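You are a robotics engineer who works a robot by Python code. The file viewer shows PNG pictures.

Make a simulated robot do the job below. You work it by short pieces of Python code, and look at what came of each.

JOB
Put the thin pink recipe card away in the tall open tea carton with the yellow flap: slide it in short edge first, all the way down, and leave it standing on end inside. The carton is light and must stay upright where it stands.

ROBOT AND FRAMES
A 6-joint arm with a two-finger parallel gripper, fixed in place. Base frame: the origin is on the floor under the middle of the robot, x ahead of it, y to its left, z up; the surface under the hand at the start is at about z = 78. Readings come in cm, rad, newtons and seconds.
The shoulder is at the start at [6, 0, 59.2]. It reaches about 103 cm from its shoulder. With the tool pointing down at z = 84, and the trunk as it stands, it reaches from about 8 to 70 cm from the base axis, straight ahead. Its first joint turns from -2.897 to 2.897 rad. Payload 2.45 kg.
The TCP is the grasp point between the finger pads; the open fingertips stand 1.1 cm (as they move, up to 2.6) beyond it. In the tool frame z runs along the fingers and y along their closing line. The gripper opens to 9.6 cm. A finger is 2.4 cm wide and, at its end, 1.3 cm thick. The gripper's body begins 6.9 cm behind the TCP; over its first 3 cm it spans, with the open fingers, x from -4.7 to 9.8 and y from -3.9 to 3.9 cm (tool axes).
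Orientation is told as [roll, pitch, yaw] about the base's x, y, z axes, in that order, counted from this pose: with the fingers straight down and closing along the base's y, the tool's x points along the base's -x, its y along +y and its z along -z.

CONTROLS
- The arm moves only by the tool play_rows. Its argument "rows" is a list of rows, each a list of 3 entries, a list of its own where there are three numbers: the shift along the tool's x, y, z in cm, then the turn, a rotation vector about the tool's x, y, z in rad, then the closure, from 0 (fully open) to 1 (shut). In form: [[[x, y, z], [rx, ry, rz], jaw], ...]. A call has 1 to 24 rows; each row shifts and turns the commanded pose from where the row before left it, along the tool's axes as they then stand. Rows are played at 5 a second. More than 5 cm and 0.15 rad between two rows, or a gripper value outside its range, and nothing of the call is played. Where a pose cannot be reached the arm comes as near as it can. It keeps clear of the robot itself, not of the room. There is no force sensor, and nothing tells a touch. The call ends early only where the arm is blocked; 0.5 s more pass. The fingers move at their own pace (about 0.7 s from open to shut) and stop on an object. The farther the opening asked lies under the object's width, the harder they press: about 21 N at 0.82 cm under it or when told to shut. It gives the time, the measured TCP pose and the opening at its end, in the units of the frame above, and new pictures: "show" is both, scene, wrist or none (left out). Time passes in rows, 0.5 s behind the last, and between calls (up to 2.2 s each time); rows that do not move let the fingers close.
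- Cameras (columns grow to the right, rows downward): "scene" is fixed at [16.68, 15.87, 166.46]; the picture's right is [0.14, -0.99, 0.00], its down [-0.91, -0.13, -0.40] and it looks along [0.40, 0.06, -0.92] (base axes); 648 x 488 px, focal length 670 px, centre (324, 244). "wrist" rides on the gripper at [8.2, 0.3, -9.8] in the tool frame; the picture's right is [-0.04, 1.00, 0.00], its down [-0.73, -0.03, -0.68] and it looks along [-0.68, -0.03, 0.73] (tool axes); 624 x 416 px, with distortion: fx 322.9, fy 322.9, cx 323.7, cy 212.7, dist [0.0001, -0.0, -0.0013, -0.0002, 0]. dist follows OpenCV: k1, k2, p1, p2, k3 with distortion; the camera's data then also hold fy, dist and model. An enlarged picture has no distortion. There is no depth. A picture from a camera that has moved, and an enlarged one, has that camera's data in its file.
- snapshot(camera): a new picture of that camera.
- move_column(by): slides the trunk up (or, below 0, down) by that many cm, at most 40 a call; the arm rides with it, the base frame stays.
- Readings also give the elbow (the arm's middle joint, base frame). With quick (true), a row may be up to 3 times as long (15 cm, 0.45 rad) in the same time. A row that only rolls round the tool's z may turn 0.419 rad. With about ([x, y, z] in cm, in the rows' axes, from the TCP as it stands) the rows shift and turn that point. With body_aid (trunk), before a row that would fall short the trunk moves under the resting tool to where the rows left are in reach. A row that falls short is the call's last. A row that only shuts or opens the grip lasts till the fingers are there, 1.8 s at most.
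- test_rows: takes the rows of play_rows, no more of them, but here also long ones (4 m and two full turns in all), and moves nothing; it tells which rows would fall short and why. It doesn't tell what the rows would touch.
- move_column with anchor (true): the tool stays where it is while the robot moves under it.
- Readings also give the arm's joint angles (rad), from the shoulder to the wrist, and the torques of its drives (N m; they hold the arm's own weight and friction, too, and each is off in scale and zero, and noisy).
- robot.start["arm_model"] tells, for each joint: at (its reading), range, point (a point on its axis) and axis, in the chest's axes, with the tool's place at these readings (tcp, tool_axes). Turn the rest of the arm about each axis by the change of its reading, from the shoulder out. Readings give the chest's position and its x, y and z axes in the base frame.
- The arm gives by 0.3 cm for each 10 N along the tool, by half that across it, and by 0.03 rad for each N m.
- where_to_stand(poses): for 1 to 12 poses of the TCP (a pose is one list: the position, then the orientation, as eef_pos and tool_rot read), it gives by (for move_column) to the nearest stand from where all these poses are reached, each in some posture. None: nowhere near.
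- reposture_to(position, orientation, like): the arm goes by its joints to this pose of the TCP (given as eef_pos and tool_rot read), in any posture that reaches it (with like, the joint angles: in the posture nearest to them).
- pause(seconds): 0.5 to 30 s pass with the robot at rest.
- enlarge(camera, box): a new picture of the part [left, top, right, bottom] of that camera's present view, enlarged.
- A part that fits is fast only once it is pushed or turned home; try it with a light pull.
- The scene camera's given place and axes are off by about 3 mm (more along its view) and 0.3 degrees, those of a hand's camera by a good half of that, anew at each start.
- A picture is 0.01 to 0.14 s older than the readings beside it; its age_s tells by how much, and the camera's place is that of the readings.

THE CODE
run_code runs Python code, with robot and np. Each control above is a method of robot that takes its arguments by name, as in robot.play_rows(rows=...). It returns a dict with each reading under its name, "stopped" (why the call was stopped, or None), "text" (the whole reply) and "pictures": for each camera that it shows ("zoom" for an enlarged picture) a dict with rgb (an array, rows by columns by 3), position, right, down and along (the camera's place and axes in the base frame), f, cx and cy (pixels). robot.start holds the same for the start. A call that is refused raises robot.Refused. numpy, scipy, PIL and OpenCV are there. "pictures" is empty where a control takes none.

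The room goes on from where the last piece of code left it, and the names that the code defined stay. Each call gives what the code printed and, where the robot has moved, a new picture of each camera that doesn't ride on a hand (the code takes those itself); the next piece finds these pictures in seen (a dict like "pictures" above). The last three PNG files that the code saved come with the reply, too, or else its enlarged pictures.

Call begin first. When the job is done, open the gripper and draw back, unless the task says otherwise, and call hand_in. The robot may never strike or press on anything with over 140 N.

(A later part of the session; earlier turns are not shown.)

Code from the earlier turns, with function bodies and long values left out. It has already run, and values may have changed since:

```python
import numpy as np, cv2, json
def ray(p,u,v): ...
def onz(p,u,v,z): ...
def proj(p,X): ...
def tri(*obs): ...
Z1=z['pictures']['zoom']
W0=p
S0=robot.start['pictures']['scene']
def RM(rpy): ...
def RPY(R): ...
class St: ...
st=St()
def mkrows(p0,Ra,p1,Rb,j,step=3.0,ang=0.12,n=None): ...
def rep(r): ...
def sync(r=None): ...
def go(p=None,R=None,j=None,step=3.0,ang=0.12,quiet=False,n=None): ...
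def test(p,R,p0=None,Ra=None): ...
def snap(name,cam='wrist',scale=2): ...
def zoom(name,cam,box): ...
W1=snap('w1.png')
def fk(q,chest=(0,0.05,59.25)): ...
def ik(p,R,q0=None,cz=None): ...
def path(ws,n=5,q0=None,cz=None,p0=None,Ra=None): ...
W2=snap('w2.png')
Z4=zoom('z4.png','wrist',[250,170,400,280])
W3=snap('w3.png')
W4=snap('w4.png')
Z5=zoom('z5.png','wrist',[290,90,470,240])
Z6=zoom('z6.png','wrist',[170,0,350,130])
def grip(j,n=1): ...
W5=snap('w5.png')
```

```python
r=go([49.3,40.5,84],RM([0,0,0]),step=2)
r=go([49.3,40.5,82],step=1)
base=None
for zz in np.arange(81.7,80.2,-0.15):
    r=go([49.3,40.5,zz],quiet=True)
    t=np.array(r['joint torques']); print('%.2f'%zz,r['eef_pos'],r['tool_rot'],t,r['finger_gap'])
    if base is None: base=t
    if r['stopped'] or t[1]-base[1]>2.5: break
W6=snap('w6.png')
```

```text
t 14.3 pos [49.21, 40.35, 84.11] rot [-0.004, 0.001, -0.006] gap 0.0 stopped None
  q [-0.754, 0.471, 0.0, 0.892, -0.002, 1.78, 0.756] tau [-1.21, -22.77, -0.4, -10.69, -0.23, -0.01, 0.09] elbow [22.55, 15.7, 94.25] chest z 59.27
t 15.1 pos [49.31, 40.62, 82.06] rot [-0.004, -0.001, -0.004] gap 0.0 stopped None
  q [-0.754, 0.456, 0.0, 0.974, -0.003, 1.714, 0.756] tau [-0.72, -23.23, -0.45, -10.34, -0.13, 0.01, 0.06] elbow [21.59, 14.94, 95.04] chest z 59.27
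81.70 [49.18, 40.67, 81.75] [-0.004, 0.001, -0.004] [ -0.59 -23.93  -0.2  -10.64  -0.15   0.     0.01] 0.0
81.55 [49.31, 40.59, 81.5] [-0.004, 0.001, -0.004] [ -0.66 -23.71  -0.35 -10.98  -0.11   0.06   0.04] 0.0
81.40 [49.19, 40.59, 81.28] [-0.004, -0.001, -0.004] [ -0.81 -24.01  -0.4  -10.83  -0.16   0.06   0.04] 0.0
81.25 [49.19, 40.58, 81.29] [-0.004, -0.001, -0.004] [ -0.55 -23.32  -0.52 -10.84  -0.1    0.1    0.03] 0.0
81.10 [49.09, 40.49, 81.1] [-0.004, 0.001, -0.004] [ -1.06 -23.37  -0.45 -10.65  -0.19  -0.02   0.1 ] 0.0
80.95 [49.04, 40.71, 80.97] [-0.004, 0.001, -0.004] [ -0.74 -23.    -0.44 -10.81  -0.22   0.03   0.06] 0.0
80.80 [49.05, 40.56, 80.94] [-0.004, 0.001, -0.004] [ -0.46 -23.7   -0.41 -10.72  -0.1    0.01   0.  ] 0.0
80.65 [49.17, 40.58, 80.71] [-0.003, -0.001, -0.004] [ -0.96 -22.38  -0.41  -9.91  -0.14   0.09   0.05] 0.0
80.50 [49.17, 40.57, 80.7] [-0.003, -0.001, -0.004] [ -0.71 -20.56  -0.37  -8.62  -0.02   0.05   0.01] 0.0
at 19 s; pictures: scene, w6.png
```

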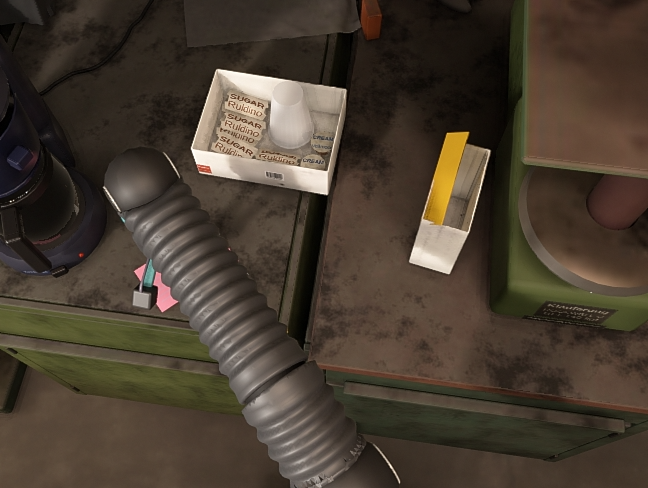

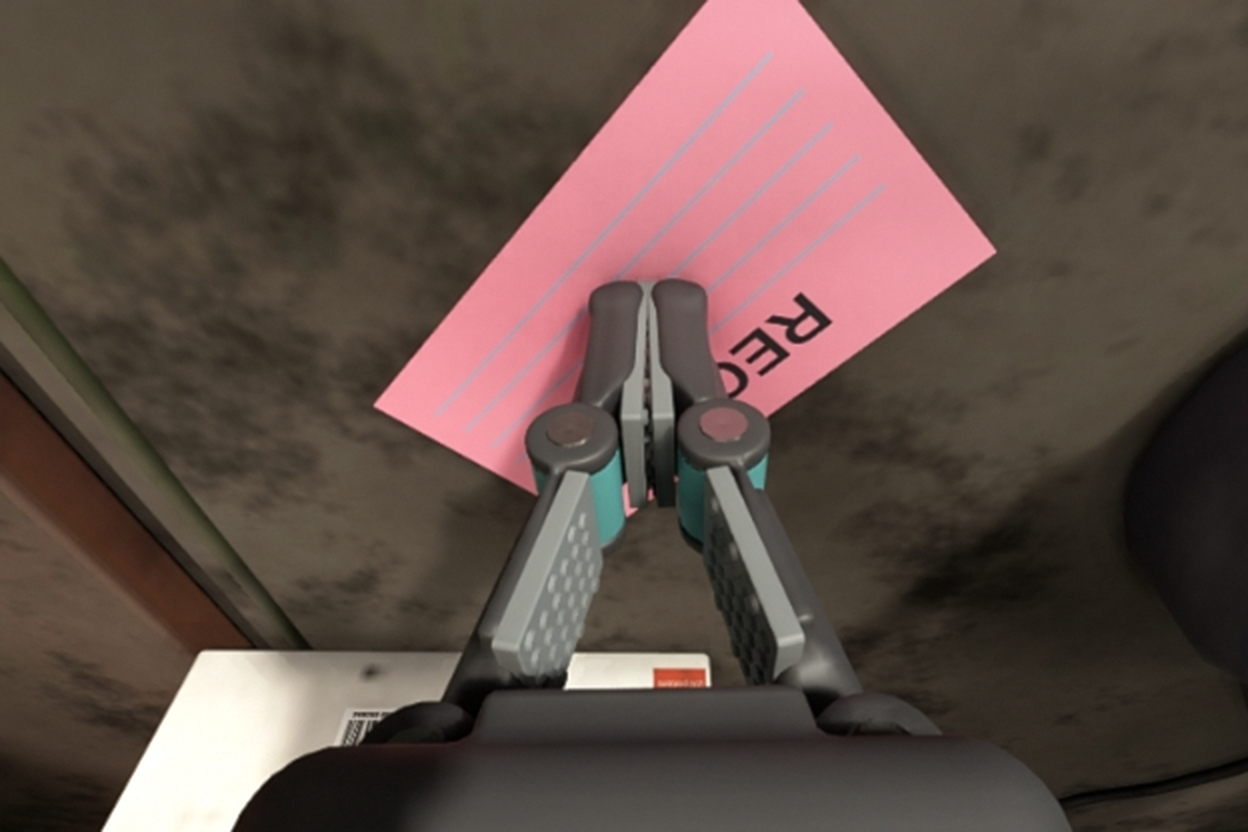

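```python
def cardpts(p,zc=78.1):
    im=p['rgb'].astype(int)
    m=((im[...,0]>150)&(im[...,0]-im[...,1]>45)&(im[...,2]-im[...,1]>2)).astype(np.uint8)
    return m
print([onz(W6,u/2-.25,v/2-.25,78.1) for u,v in [(373,405),(997,252)]])
r=go([47.3,40.5,80.5],step=0.4)
W7=snap('w7.png')
```

```text
[array([51.36, 33.36, 78.1 ]), array([47.74, 47.81, 78.1 ])]
t 20.7 pos [47.38, 40.47, 80.62] rot [-0.003, -0.001, -0.004] gap 0.0 stopped None
  q [-0.775, 0.396, 0.0, 1.1, -0.003, 1.644, 0.777] tau [-1.42, -20.04, -0.43, -8.87, 0.03, 0.19, 0.06] elbow [20.09, 13.83, 96.04] chest z 59.26
at 21 s; pictures: scene, w7.png
```

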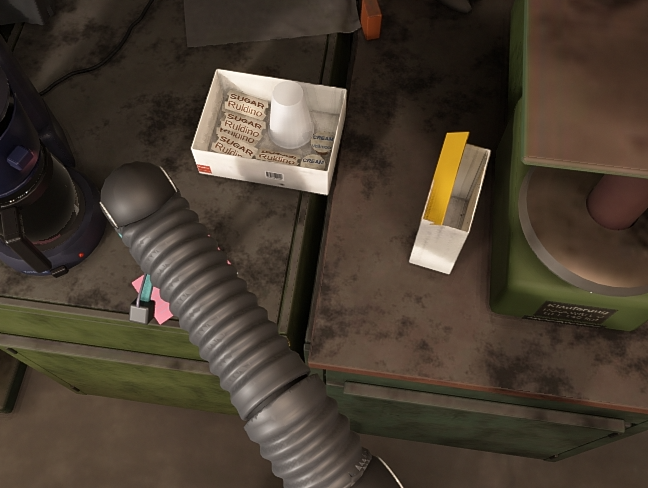

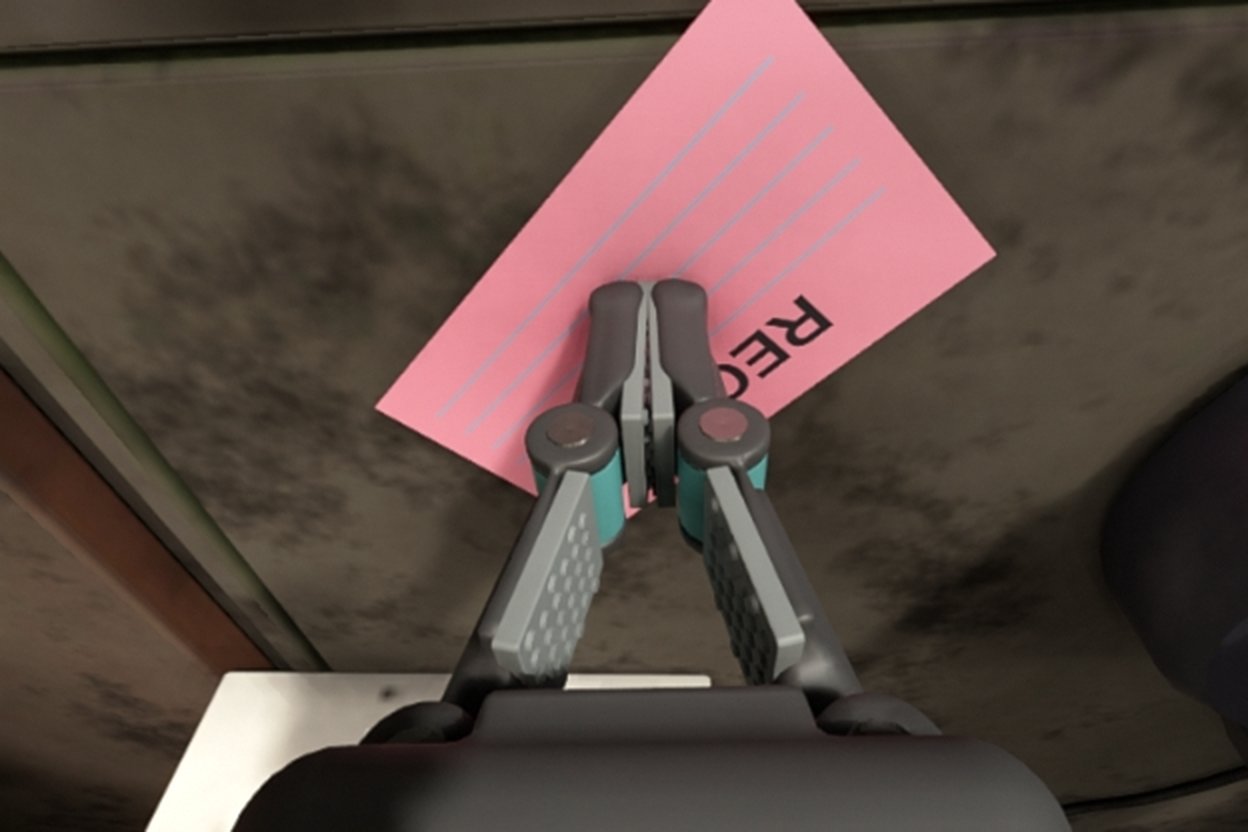

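```python
def Rside(yaw,tilt=0.0):
    zt=np.array([np.cos(yaw)*np.cos(tilt),np.sin(yaw)*np.cos(tilt),-np.sin(tilt)]); xt=np.array([np.sin(yaw),-np.cos(yaw),0.])
    return np.c_[xt,np.cross(zt,xt),zt]
print(Rside(0.2),RPY(Rside(0.2)))
q=path([([43,40.5,90],RM([0,0,0])),([34,41,88],Rside(0.2,0.7)),([31,42,78.1],Rside(0.2)),([36.5,43.5,78.1],Rside(0.2))],4)
r=go([43.0,40.5,80.5],step=0.4)
W8=snap('w8.png')
```

```text
[[ 0.2   0.    0.98]
 [-0.98 -0.    0.2 ]
 [ 0.   -1.   -0.  ]] [-1.57  0.    1.77]
[46.22 40.5  82.88] q [-0.79  0.39  1.06 -0.    1.7   0.79] err 0.00 elb [19.72 13.84 96.25] wr [ 46.23  40.5  105.03]
[45.15 40.5  85.25] q [-0.8   0.38  1.   -0.    1.76  0.8 ] err 0.00 elb [19.43 13.92 96.33] wr [ 45.15  40.5  107.41]
[44.08 40.5  87.62] q [-0.82  0.39  0.93 -0.    1.82  0.82] err 0.00 elb [19.28 14.16 96.29] wr [ 44.08  40.5  109.78]
[43.  40.5 90. ] q [-0.83  0.4   0.85 -0.    1.9   0.83] err 0.00 elb [19.3  14.58 96.12] wr [ 43.    40.5  112.16]
[40.75 40.62 89.5 ] q [-0.96  0.3   1.02 -0.25  1.78  0.49] err 0.00 elb [15.25 13.32 97.8 ] wr [ 35.97  43.11 111.  ]
[38.5  40.75 89.  ] q [-1.09  0.18  1.25 -0.47  1.59  0.21] err 0.00 elb [11.29 10.19 99.46] wr [ 28.63  43.44 108.65]
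[36.25 40.88 88.5 ] q [-1.2   0.05  1.49 -0.66  1.38 -0.03] err 0.00 elb [  8.23   5.77 100.6 ] wr [ 22.11  41.46 105.55]
[34. 41. 88.] q [-1.28 -0.08  1.72 -0.83  1.15 -0.28] err 0.00 elb [  6.2    0.7  101.05] wr [ 17.39  37.63 102.27]
[33.25 41.25 85.53] q [-1.35 -0.1   1.89 -1.09  1.1  -0.01] err 0.00 elb [  6.     0.03 101.06] wr [14.46 37.44 96.63]
[32.5  41.5  83.05] q [-1.41 -0.08  2.03 -1.35  1.12  0.26] err 0.00 elb [  6.1    0.67 101.05] wr [12.1  37.37 90.65]
[31.75 41.75 80.57] q [-1.45 -0.03  2.15 -1.58  1.21  0.52] err 0.00 elb [  6.32   2.76 100.97] wr [10.36 37.42 84.43]
[31.  42.  78.1] q [-1.48  0.06  2.24 -1.76  1.36  0.75] err 0.00 elb [  6.55   6.32 100.58] wr [ 9.28 37.6  78.1 ]
[32.38 42.38 78.1 ] q [-1.45  0.07  2.23 -1.79  1.33  0.75] err 0.00 elb [  6.83   6.76 100.5 ] wr [10.66 37.97 78.1 ]
[33.75 42.75 78.1 ] q [-1.41  0.08  2.21 -1.81  1.31  0.75] err 0.00 elb [  7.13   7.22 100.42] wr [12.03 38.35 78.1 ]
[35.12 43.12 78.1 ] q [-1.38  0.09  2.2  -1.83  1.28  0.76] err 0.00 elb [  7.47   7.71 100.32] wr [13.41 38.72 78.1 ]
[36.5 43.5 78.1] q [-1.35  0.11  2.18 -1.86  1.26  0.76] err 0.00 elb [  7.84   8.21 100.21] wr [14.78 39.1  78.1 ]
t 23.2 pos [42.99, 40.5, 80.78] rot [-0.003, -0.001, -0.004] gap 0.0 stopped None
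  q [-0.833, 0.312, 0.0, 1.223, -0.003, 1.606, 0.834] tau [-2.01, -17.67, -0.56, -8.1, 0.26, 0.37, 0.07] elbow [17.25, 12.31, 97.73] chest z 59.27
at 23 s; pictures: scene, w8.png
```

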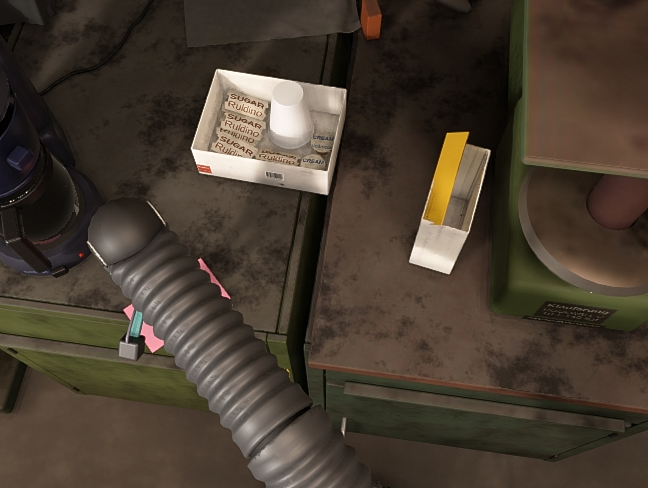

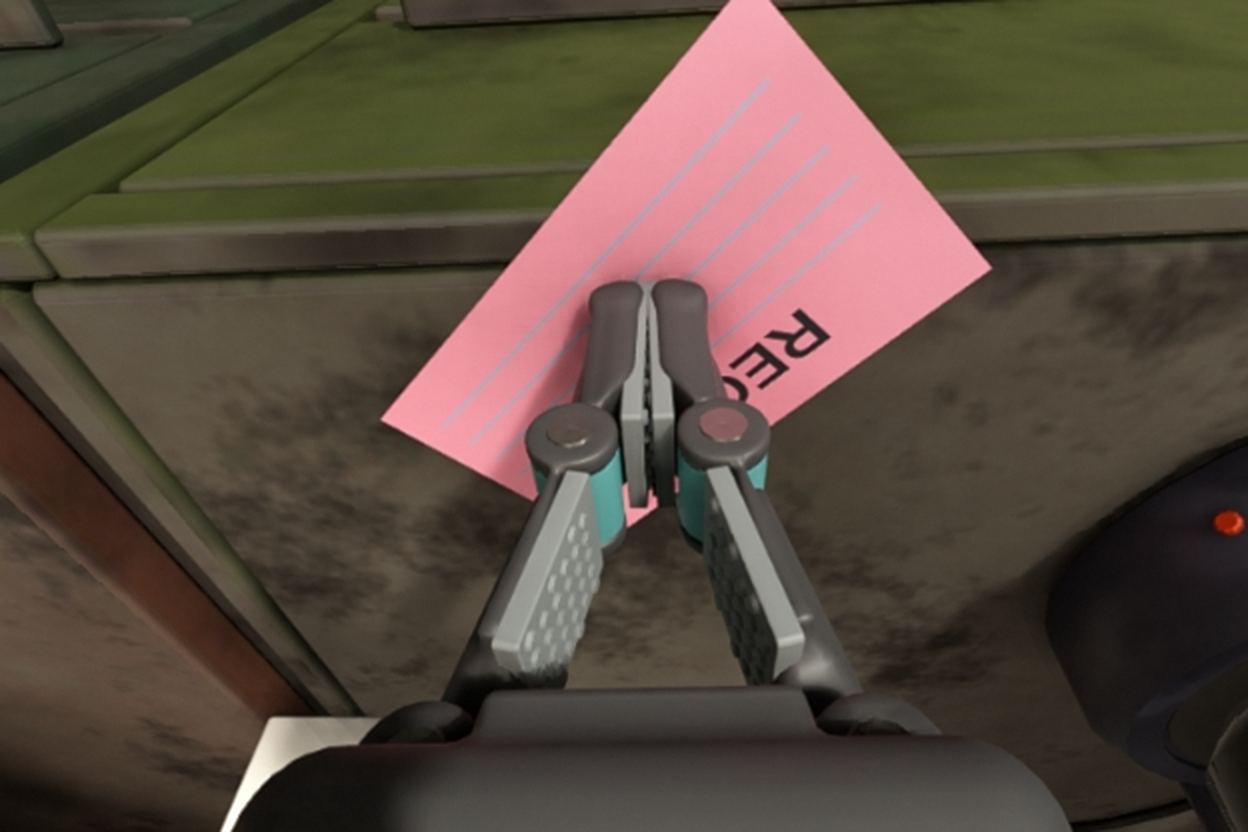

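```python
a,c=[onz(W8,u/2-.25,v/2-.25,78.1) for u,v in [(381,420),(992,267)]]
print(a,c,(a+c)/2,[onz(W8,u/2,v/2,78.0) for u,v in [(545,222),(930,195),(1248,175)]])
r=go([42.6,40.5,80.5],step=0.2)
r=go([42.6,40.5,81.5],step=0.3)
r=go([41,40.5,89],step=2)
W9=snap('w9.png')
```

```text
[45.65 33.39 78.1 ] [41.84 47.78 78.1 ] [43.75 40.58 78.1 ] [array([40.5 , 38.44, 78.  ]), array([40.26, 46.13, 78.  ]), array([40.13, 52.16, 78.  ])]
t 23.9 pos [42.45, 40.45, 80.68] rot [-0.003, -0.001, -0.004] gap 0.0 stopped None
  q [-0.838, 0.304, 0.0, 1.237, -0.003, 1.602, 0.84] tau [-1.32, -18.65, -0.34, -9.22, -0.02, 0.17, 0.08] elbow [17.05, 12.02, 97.73] chest z 59.26
t 25.0 pos [42.46, 40.6, 81.5] rot [-0.004, -0.001, -0.004] gap 0.0 stopped None
  q [-0.84, 0.307, 0.0, 1.211, -0.002, 1.625, 0.841] tau [-0.68, -19.7, -0.27, -11.22, -0.13, 0.14, 0.01] elbow [16.9, 12.31, 97.47] chest z 59.26
t 26.3 pos [40.79, 40.38, 89.1] rot [-0.003, -0.001, -0.004] gap 0.0 stopped None
  q [-0.862, 0.332, 0.0, 0.97, -0.003, 1.84, 0.864] tau [-0.34, -19.61, -0.44, -10.12, -0.08, 0.08, 0.02] elbow [17.4, 12.96, 97.19] chest z 59.26
at 26 s; pictures: scene, w9.png
```

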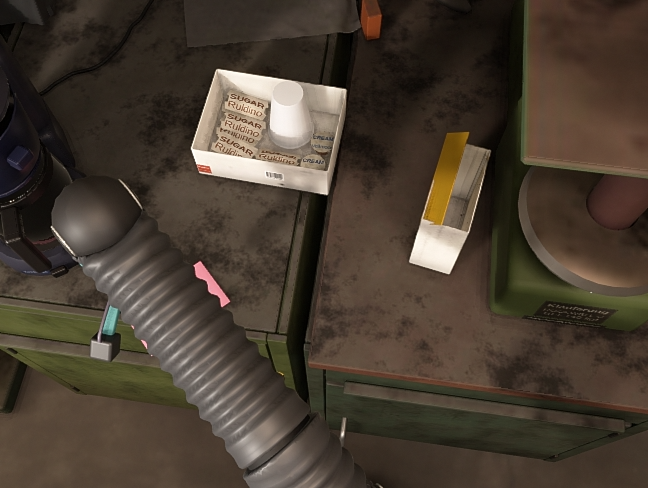

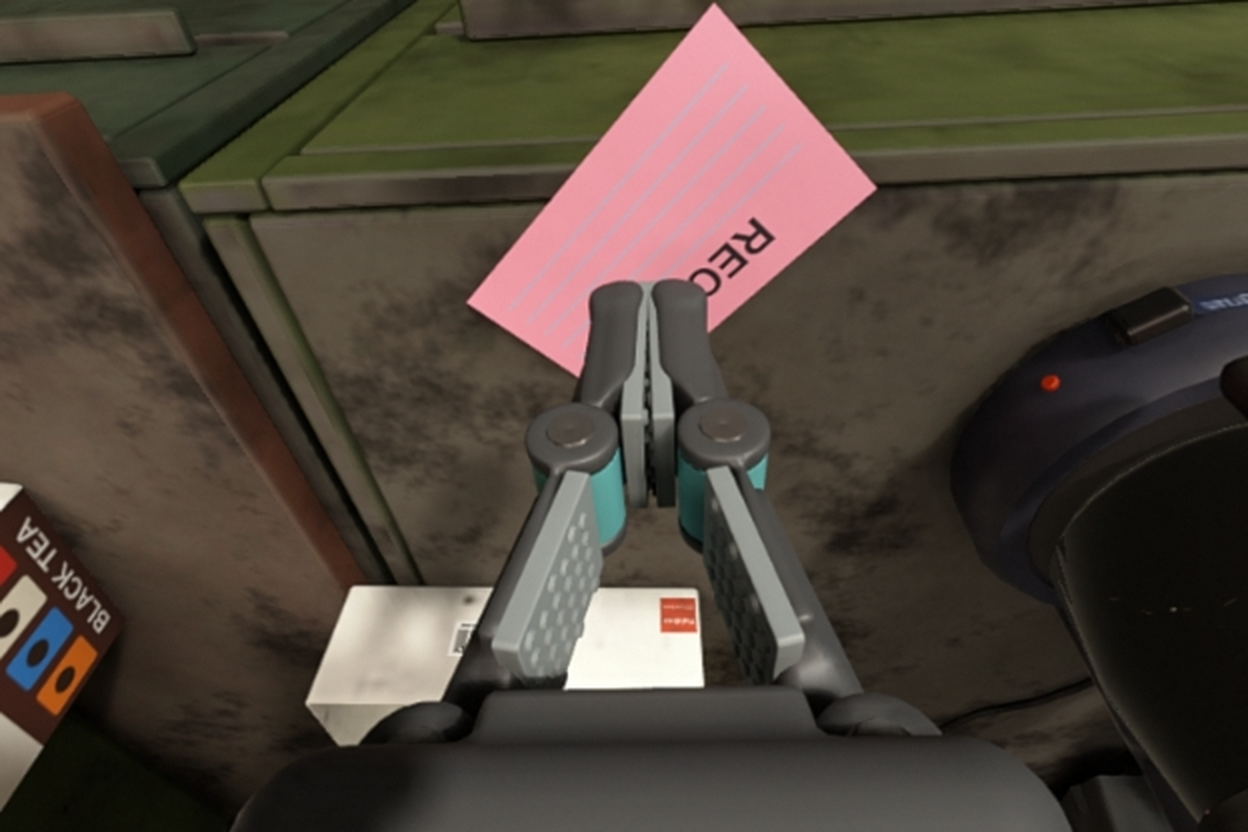

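```python
A,B,C=[onz(W9,u/2-.25,v/2-.25,78.1) for u,v in [(466,302),(715,2),(877,187)]]
print(A,B,C,np.linalg.norm(A-B),np.linalg.norm(B-C),np.degrees(np.arctan2(*(A-B)[1::-1])),np.degrees(np.arctan2(*(C-B)[1::-1])))
print([onz(W9,u/2,v/2,78.0) for u,v in [(270,177),(575,165),(840,153),(1248,138)]])
r=go([33,41,89],Rside(0.2,0.7),step=2,ang=0.1)
if not r['stopped']: r=go([29,41.5,84],Rside(0.2,0.0),j=0.65,step=2,ang=0.1)
W10=snap('w10.png')
```

```text
[45.3  33.34 78.1 ] [36.22 42.35 78.1 ] [41.56 47.77 78.1 ] 12.7951960084222 7.611977871492993 -44.77842833467958 45.373848134722934
[array([40.46, 28.05, 78.  ]), array([40.49, 38.01, 78.  ]), array([40.47, 46.43, 78.  ]), array([40.57, 59.05, 78.  ])]
t 30.6 pos [32.69, 40.99, 89.12] rot [-0.871, 0.001, 1.773] gap 0.0 stopped None
  q [-1.309, -0.086, 0.0, 1.7, -0.829, 1.192, -0.279] tau [-0.57, -11.13, -0.44, -11.57, -1.24, -0.35, -0.01] elbow [6.37, 0.36, 100.9] chest z 59.27
t 32.5 pos [28.79, 41.34, 84.28] rot [-1.57, -0.005, 1.772] gap 3.4 stopped None
  q [-1.541, -0.045, 0.0, 2.169, -1.695, 1.374, 0.572] tau [-0.2, -10.59, -0.43, -10.96, -1.37, 0.86, -0.04] elbow [6.26, 2.0, 101.05] chest z 59.27
at 32 s; pictures: scene, w10.png
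```

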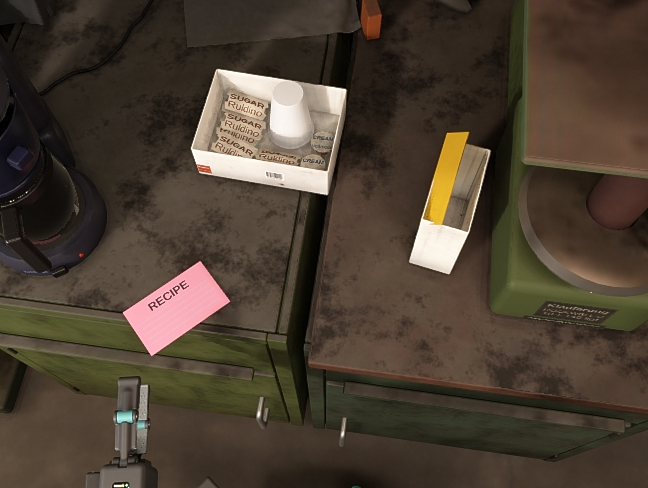

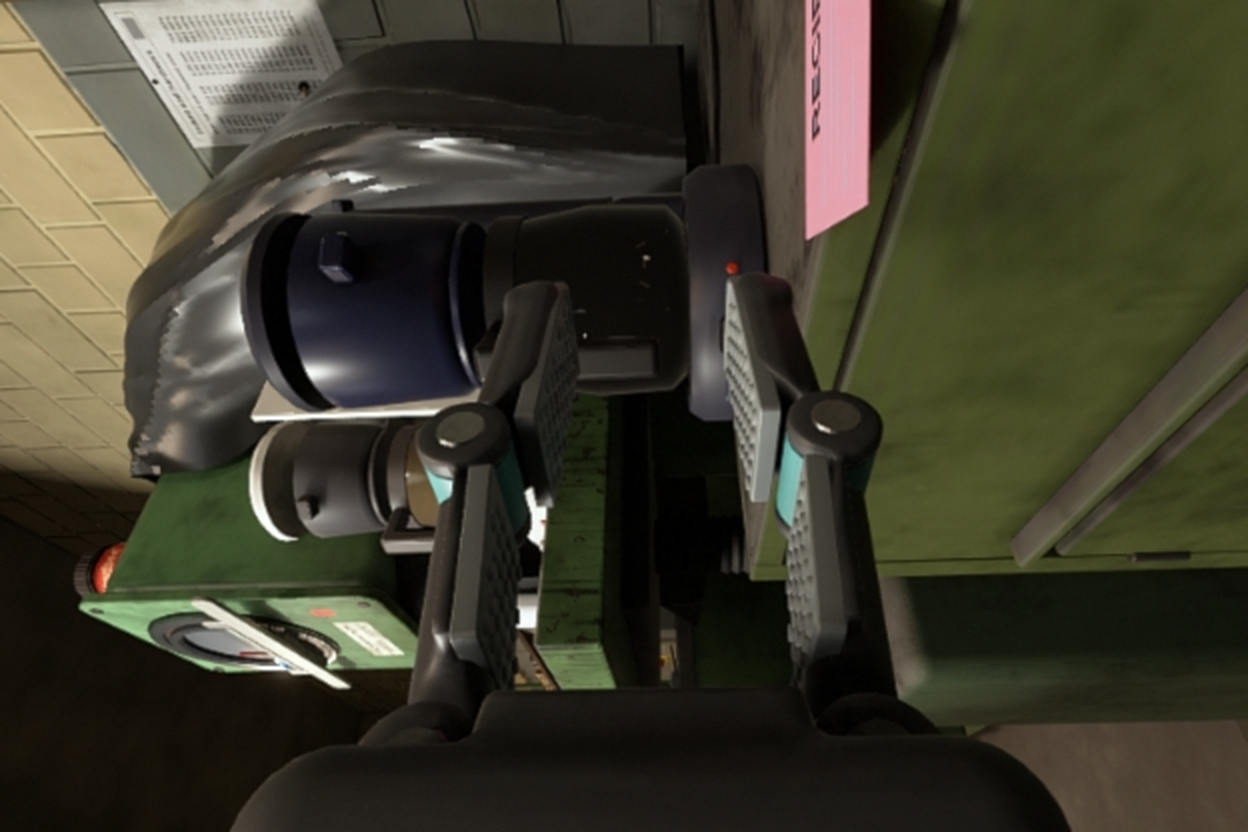

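```python
Rg=Rside(0.2);zt=Rg[:,2];xt=Rg[:,0]
ua=(A-B)/np.linalg.norm(A-B);ub=(C-B)/np.linalg.norm(C-B)
low=B+1.8*ua+2.8*ub
G=low-1.2*xt-2.6*zt;G[2]=78.1
print(low,G)
r=go(G-6*zt,Rg,step=1.5)
W11=snap('w11.png')
Z8=zoom('z8.png','wrist',[250,40,400,200])
Z9=zoom('z9.png','scene',[100,280,240,410])
```

```text
[39.46 43.07 78.1 ] [36.67 43.73 78.1 ]
t 33.9 pos [30.71, 42.52, 78.09] rot [-1.57, -0.003, 1.771] gap 3.4 stopped None
  q [-1.492, 0.066, 0.0, 2.227, -1.758, 1.363, 0.745] tau [-0.54, -13.55, -0.21, -9.83, -1.18, 1.05, -0.04] elbow [6.39, 6.8, 100.72] chest z 59.27
at 34 s; pictures: scene, w11.png, z8.png, z9.png
```

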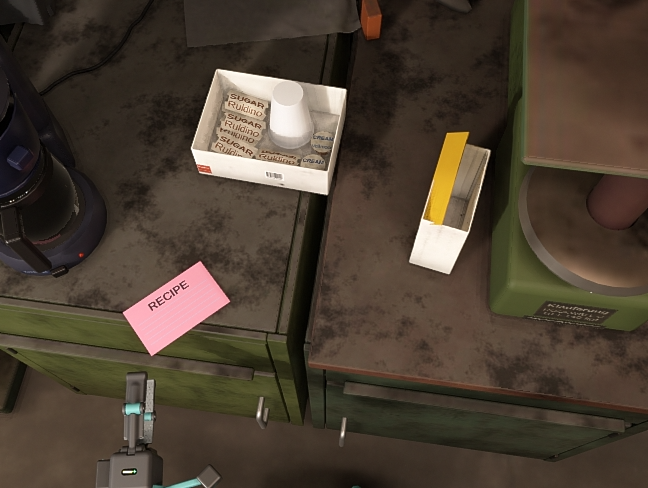

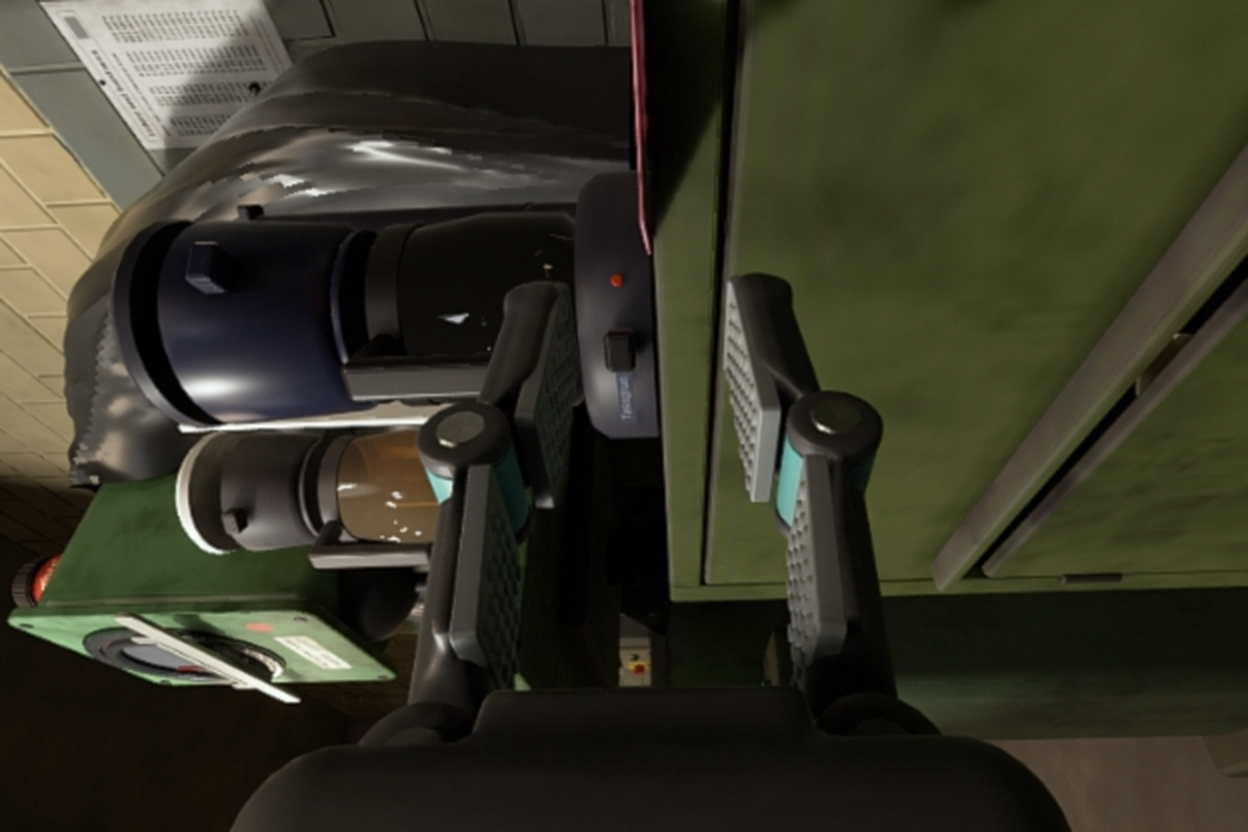

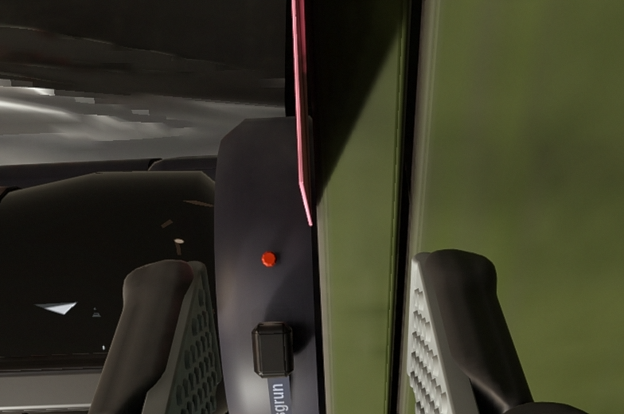

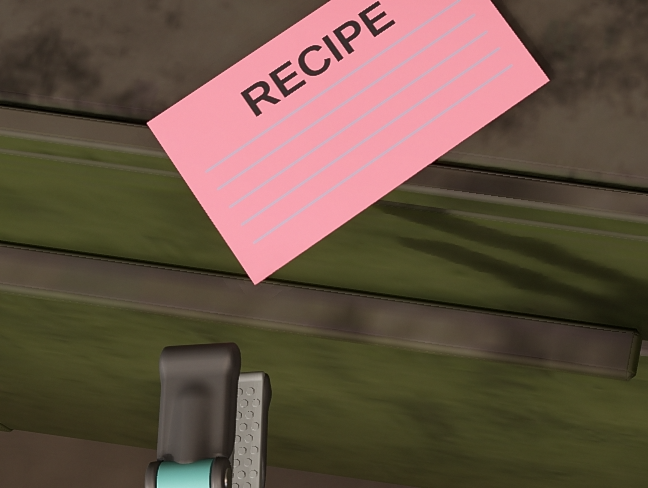

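```python
print(onz(Z9,255,285,78.1),onz(Z9,147,123,78.1),'tip lower',onz(Z9,268,373,76.4),'tip upper',onz(Z9,200,345,81))
r=go(G-1.5*zt,step=1.0)
r=go(G,step=0.5)
W12=snap('w12.png')
Z10=zoom('z10.png','scene',[100,280,220,390])
```

```text
[35.65 41.9  78.1 ] [40.99 47.29 78.1 ] tip lower [32.94 41.16 76.4 ] tip upper [32.72 42.4  81.  ]
t 35.5 pos [35.12, 43.38, 78.01] rot [-1.568, -0.005, 1.771] gap 3.4 stopped None
  q [-1.384, 0.096, 0.0, 2.187, -1.829, 1.279, 0.754] tau [-0.44, -14.43, -0.32, -10.19, -1.28, 1.02, -0.03] elbow [7.43, 7.97, 100.21] chest z 59.27
t 36.4 pos [36.65, 43.69, 78.02] rot [-1.568, -0.005, 1.771] gap 3.4 stopped None
  q [-1.349, 0.106, 0.0, 2.173, -1.855, 1.253, 0.759] tau [-0.78, -14.15, -0.38, -10.0, -1.29, 1.05, -0.03] elbow [7.97, 8.28, 100.2] chest z 59.27
at 36 s; pictures: scene, w12.png, z10.png
```

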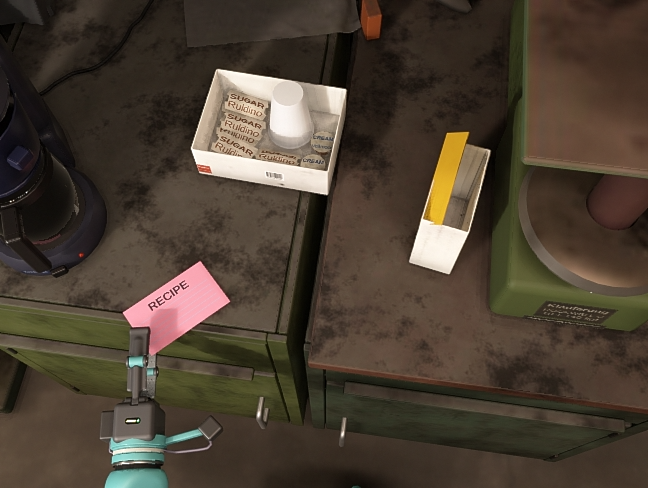

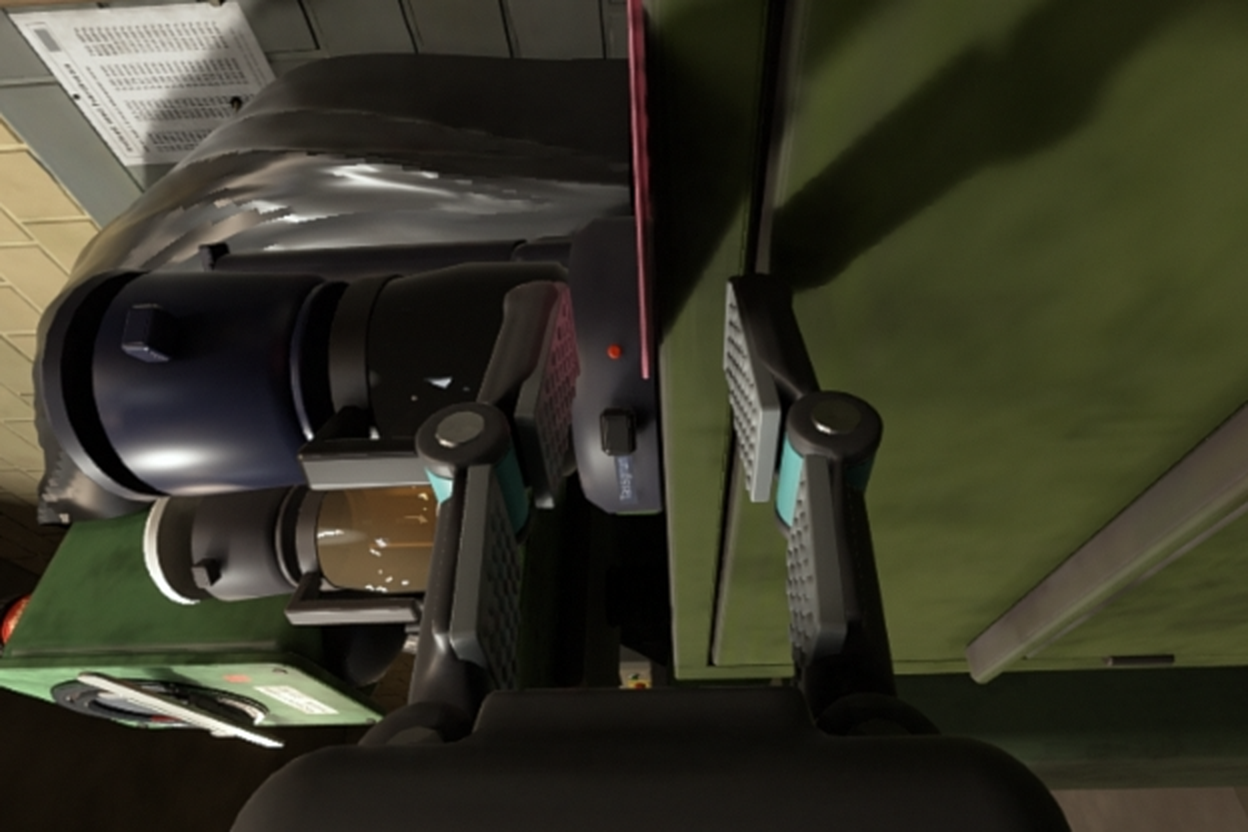

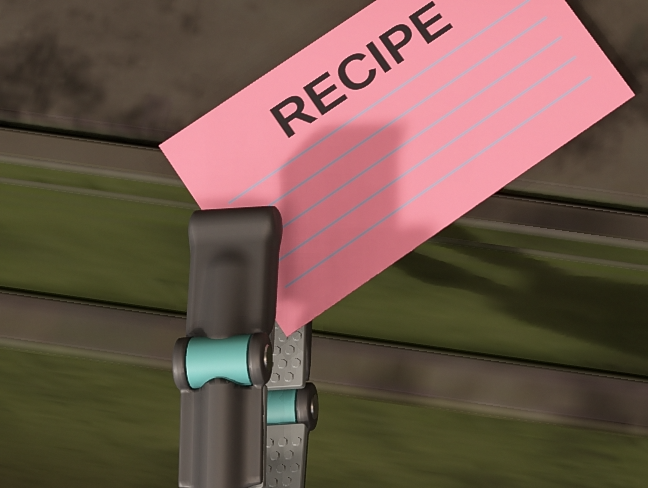

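```python
r=robot.play_rows(rows=[[[0,0,0],[0,0,0],j] for j in (0.75,0.85,0.92,1.0,1.0,1.0)]);st.j=1.0;st.last=r;rep(r)
Z11=zoom('z11.png','scene',[100,250,250,390])
W13=snap('w13.png')
```

```text
t 38.8 pos [36.59, 43.57, 78.19] rot [-1.57, -0.003, 1.771] gap 0.23 stopped None
  q [-1.347, 0.106, 0.0, 2.175, -1.857, 1.253, 0.761] tau [-0.67, -13.85, -0.31, -9.66, -1.15, 1.04, 0.01] elbow [8.01, 8.11, 100.1] chest z 59.27
at 39 s; pictures: scene, z11.png, w13.png
```

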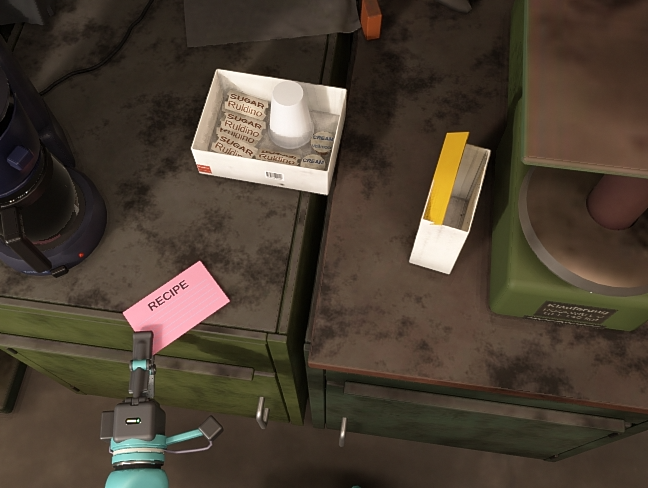

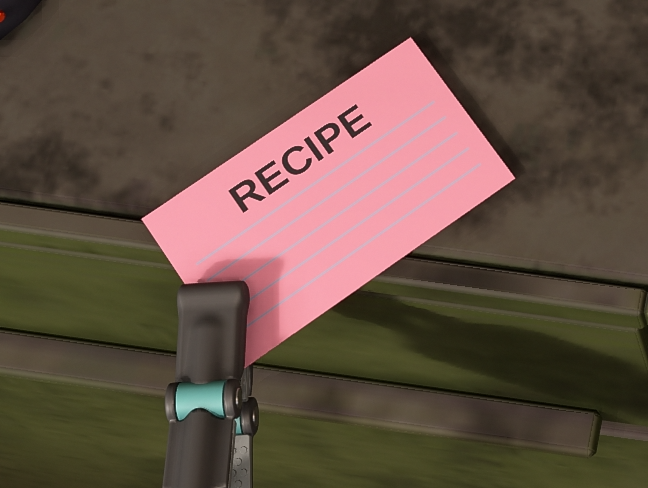

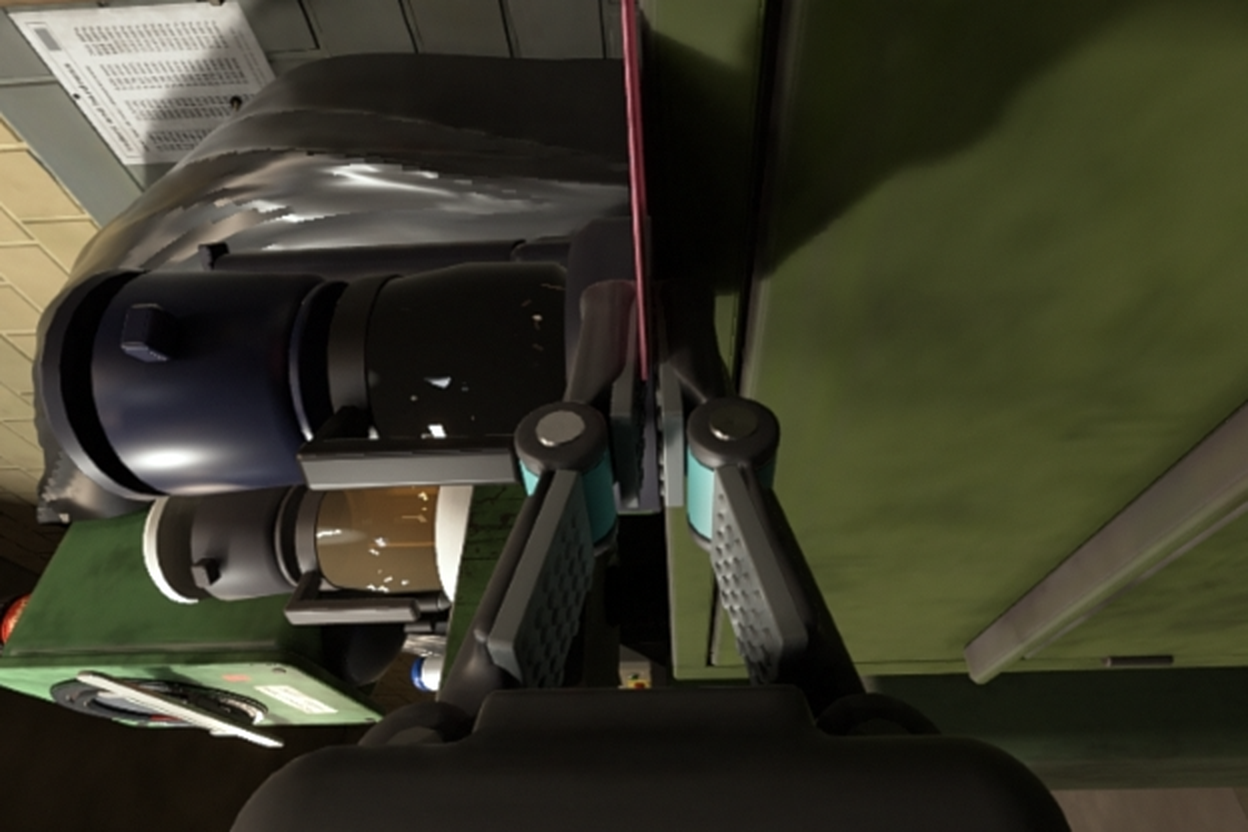

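```python
r=go(G+[0,0,3],step=0.5)
Z12=zoom('z12.png','scene',[90,240,250,390])
W14=snap('w14.png')
```

```text
t 40.4 pos [36.57, 43.73, 81.23] rot [-1.568, -0.003, 1.771] gap 0.23 stopped None
  q [-1.349, 0.066, 0.0, 2.126, -1.826, 1.229, 0.67] tau [-0.77, -13.94, -0.48, -10.56, -1.38, 0.99, 0.02] elbow [7.83, 6.78, 100.73] chest z 59.27
at 40 s; pictures: scene, z12.png, w14.png
```

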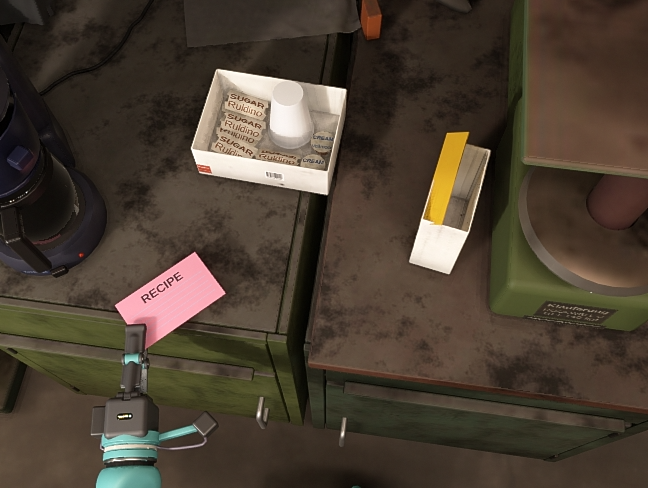

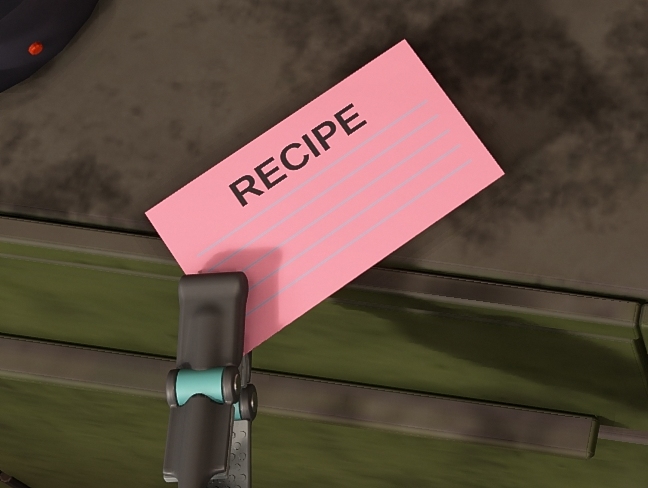

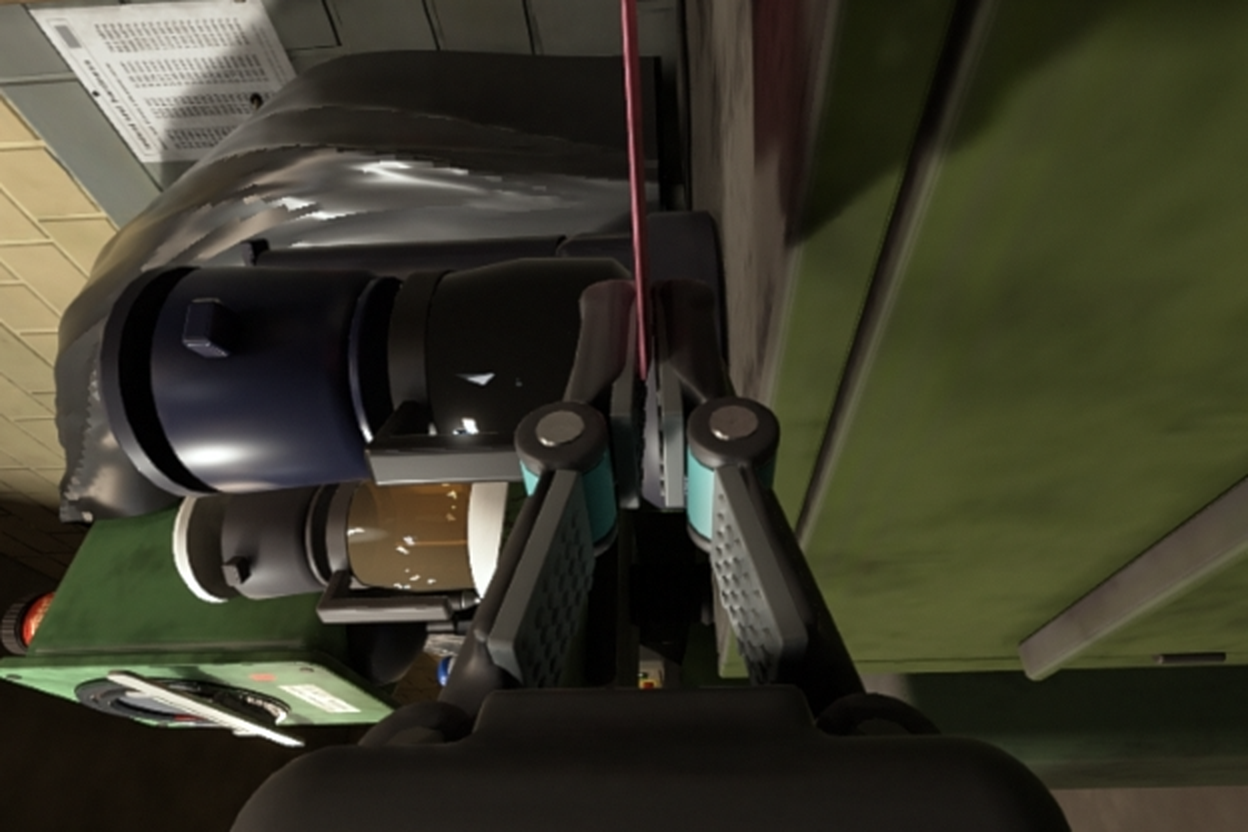

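```python
Pg=np.array([36.6,43.68,78.1])
CT=np.array([Rg.T@(X-Pg) for X in (B,C,C+12.7*ua,B+12.7*ua)])
print(CT)
TH=0.983;YAW=-0.178
Ri=RM([0,-TH,YAW])
print((Ri@CT.T).T)
q=path([([39,38,98],Rside(0.1,0.1)),([44,26,106],Ri),([48,8,108],Ri),([54,4.7,107.5],Ri),([54,4.7,94],Ri)],3)
r=go([39,38,98],Rside(0.1,0.1),step=1.5,ang=0.06)
if not r['stopped']: r=go([44,26,104],Ri,step=1.5,ang=0.07)
W15=snap('w15.png')
```

```text
[[ 1.23  0.   -0.64]
 [-3.02  0.    5.68]
 [ 7.54  0.   12.74]
 [11.79  0.    6.42]]
[[ -1.19   0.21  -0.67]
 [  6.3   -1.13  -0.64]
 [  6.32  -1.14 -13.34]
 [ -1.18   0.21 -13.37]]
[37.45 41.82 86.73] q [-1.32 -0.02  2.05 -1.73  1.19  0.49] err 0.00 elb [  6.76   3.06 100.95] wr [15.61 38.15 87.47]
[38.22 39.91 92.37] q [-1.3  -0.09  1.95 -1.62  1.16  0.29] err 0.00 elb [  6.11   0.44 101.06] wr [16.31 36.97 93.84]
[39. 38. 98.] q [-1.27 -0.12  1.82 -1.52  1.16  0.09] err 0.00 elb [  5.66  -1.08 101.05] wr [ 17.06  35.8  100.21]
[ 40.67  34.   100.67] q [-1.22 -0.11  1.67 -1.36  1.3   0.45] err 0.00 elb [  5.84  -0.39 101.06] wr [ 19.04  35.66 105.19]
[ 42.33  30.   103.33] q [-1.12 -0.09  1.49 -1.14  1.39  0.76] err 0.00 elb [  6.08   0.21 101.07] wr [ 22.12  33.71 111.63]
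[ 44.  26. 106.] q [-0.97 -0.08  1.29 -0.87  1.45  1.04] err 0.00 elb [  6.44   0.68 101.06] wr [ 25.85  29.27 118.29]
[ 45.33  20.   106.67] q [-0.83 -0.16  1.35 -0.8   1.36  0.93] err 0.00 elb [  4.16  -1.98 100.98] wr [ 27.19  23.27 118.96]
[ 46.67  14.   107.33] q [-0.65 -0.22  1.39 -0.7   1.27  0.79] err 0.00 elb [  1.78  -3.19 100.72] wr [ 28.52  17.27 119.62]
[ 48.   8. 108.] q [-0.44 -0.26  1.4  -0.55  1.18  0.6 ] err 0.00 elb [ -0.15  -2.85 100.51] wr [ 29.85  11.27 120.29]
[ 50.     6.9  107.83] q [-0.37 -0.23  1.38 -0.5   1.14  0.55] err 0.00 elb [  0.79  -2.   100.69] wr [ 31.85  10.17 120.12]
[ 52.     5.8  107.67] q [-0.31 -0.2   1.36 -0.45  1.11  0.5 ] err 0.00 elb [  1.93  -1.28 100.85] wr [ 33.85   9.07 119.96]
[ 54.    4.7 107.5] q [-0.26 -0.16  1.33 -0.41  1.08  0.46] err 0.00 elb [  3.27  -0.68 100.97] wr [ 35.85   7.97 119.79]
[ 54.    4.7 103. ] q [-0.26 -0.21  1.5  -0.44  0.96  0.52] err 0.00 elb [  1.27  -1.21 100.78] wr [ 35.85   7.97 115.29]
[54.   4.7 98.5] q [-0.26 -0.25  1.66 -0.48  0.86  0.58] err 0.00 elb [ -0.14  -1.59 100.58] wr [ 35.85   7.97 110.79]
[54.   4.7 94. ] q [-0.26 -0.27  1.79 -0.54  0.76  0.66] err 0.00 elb [ -1.03  -1.83 100.43] wr [ 35.85   7.97 106.29]
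t 43.2 pos [38.86, 38.04, 98.05] rot [-1.47, -0.001, 1.673] gap 0.23 stopped None
  q [-1.276, -0.124, 0.0, 1.815, -1.511, 1.166, 0.089] tau [-0.71, -9.83, -0.39, -11.56, -1.65, 0.27, 0.01] elbow [5.98, -0.96, 101.16] chest z 59.26
t 49.1 pos [43.9, 26.02, 104.05] rot [0.004, -0.98, -0.184] gap 0.23 stopped None
  q [-0.977, -0.101, 0.0, 1.367, -0.878, 1.417, 1.086] tau [-0.63, -9.05, -0.47, -10.82, -1.25, -0.62, 0.04] elbow [5.67, -0.38, 100.87] chest z 59.27
at 49 s; pictures: scene, w15.png
```

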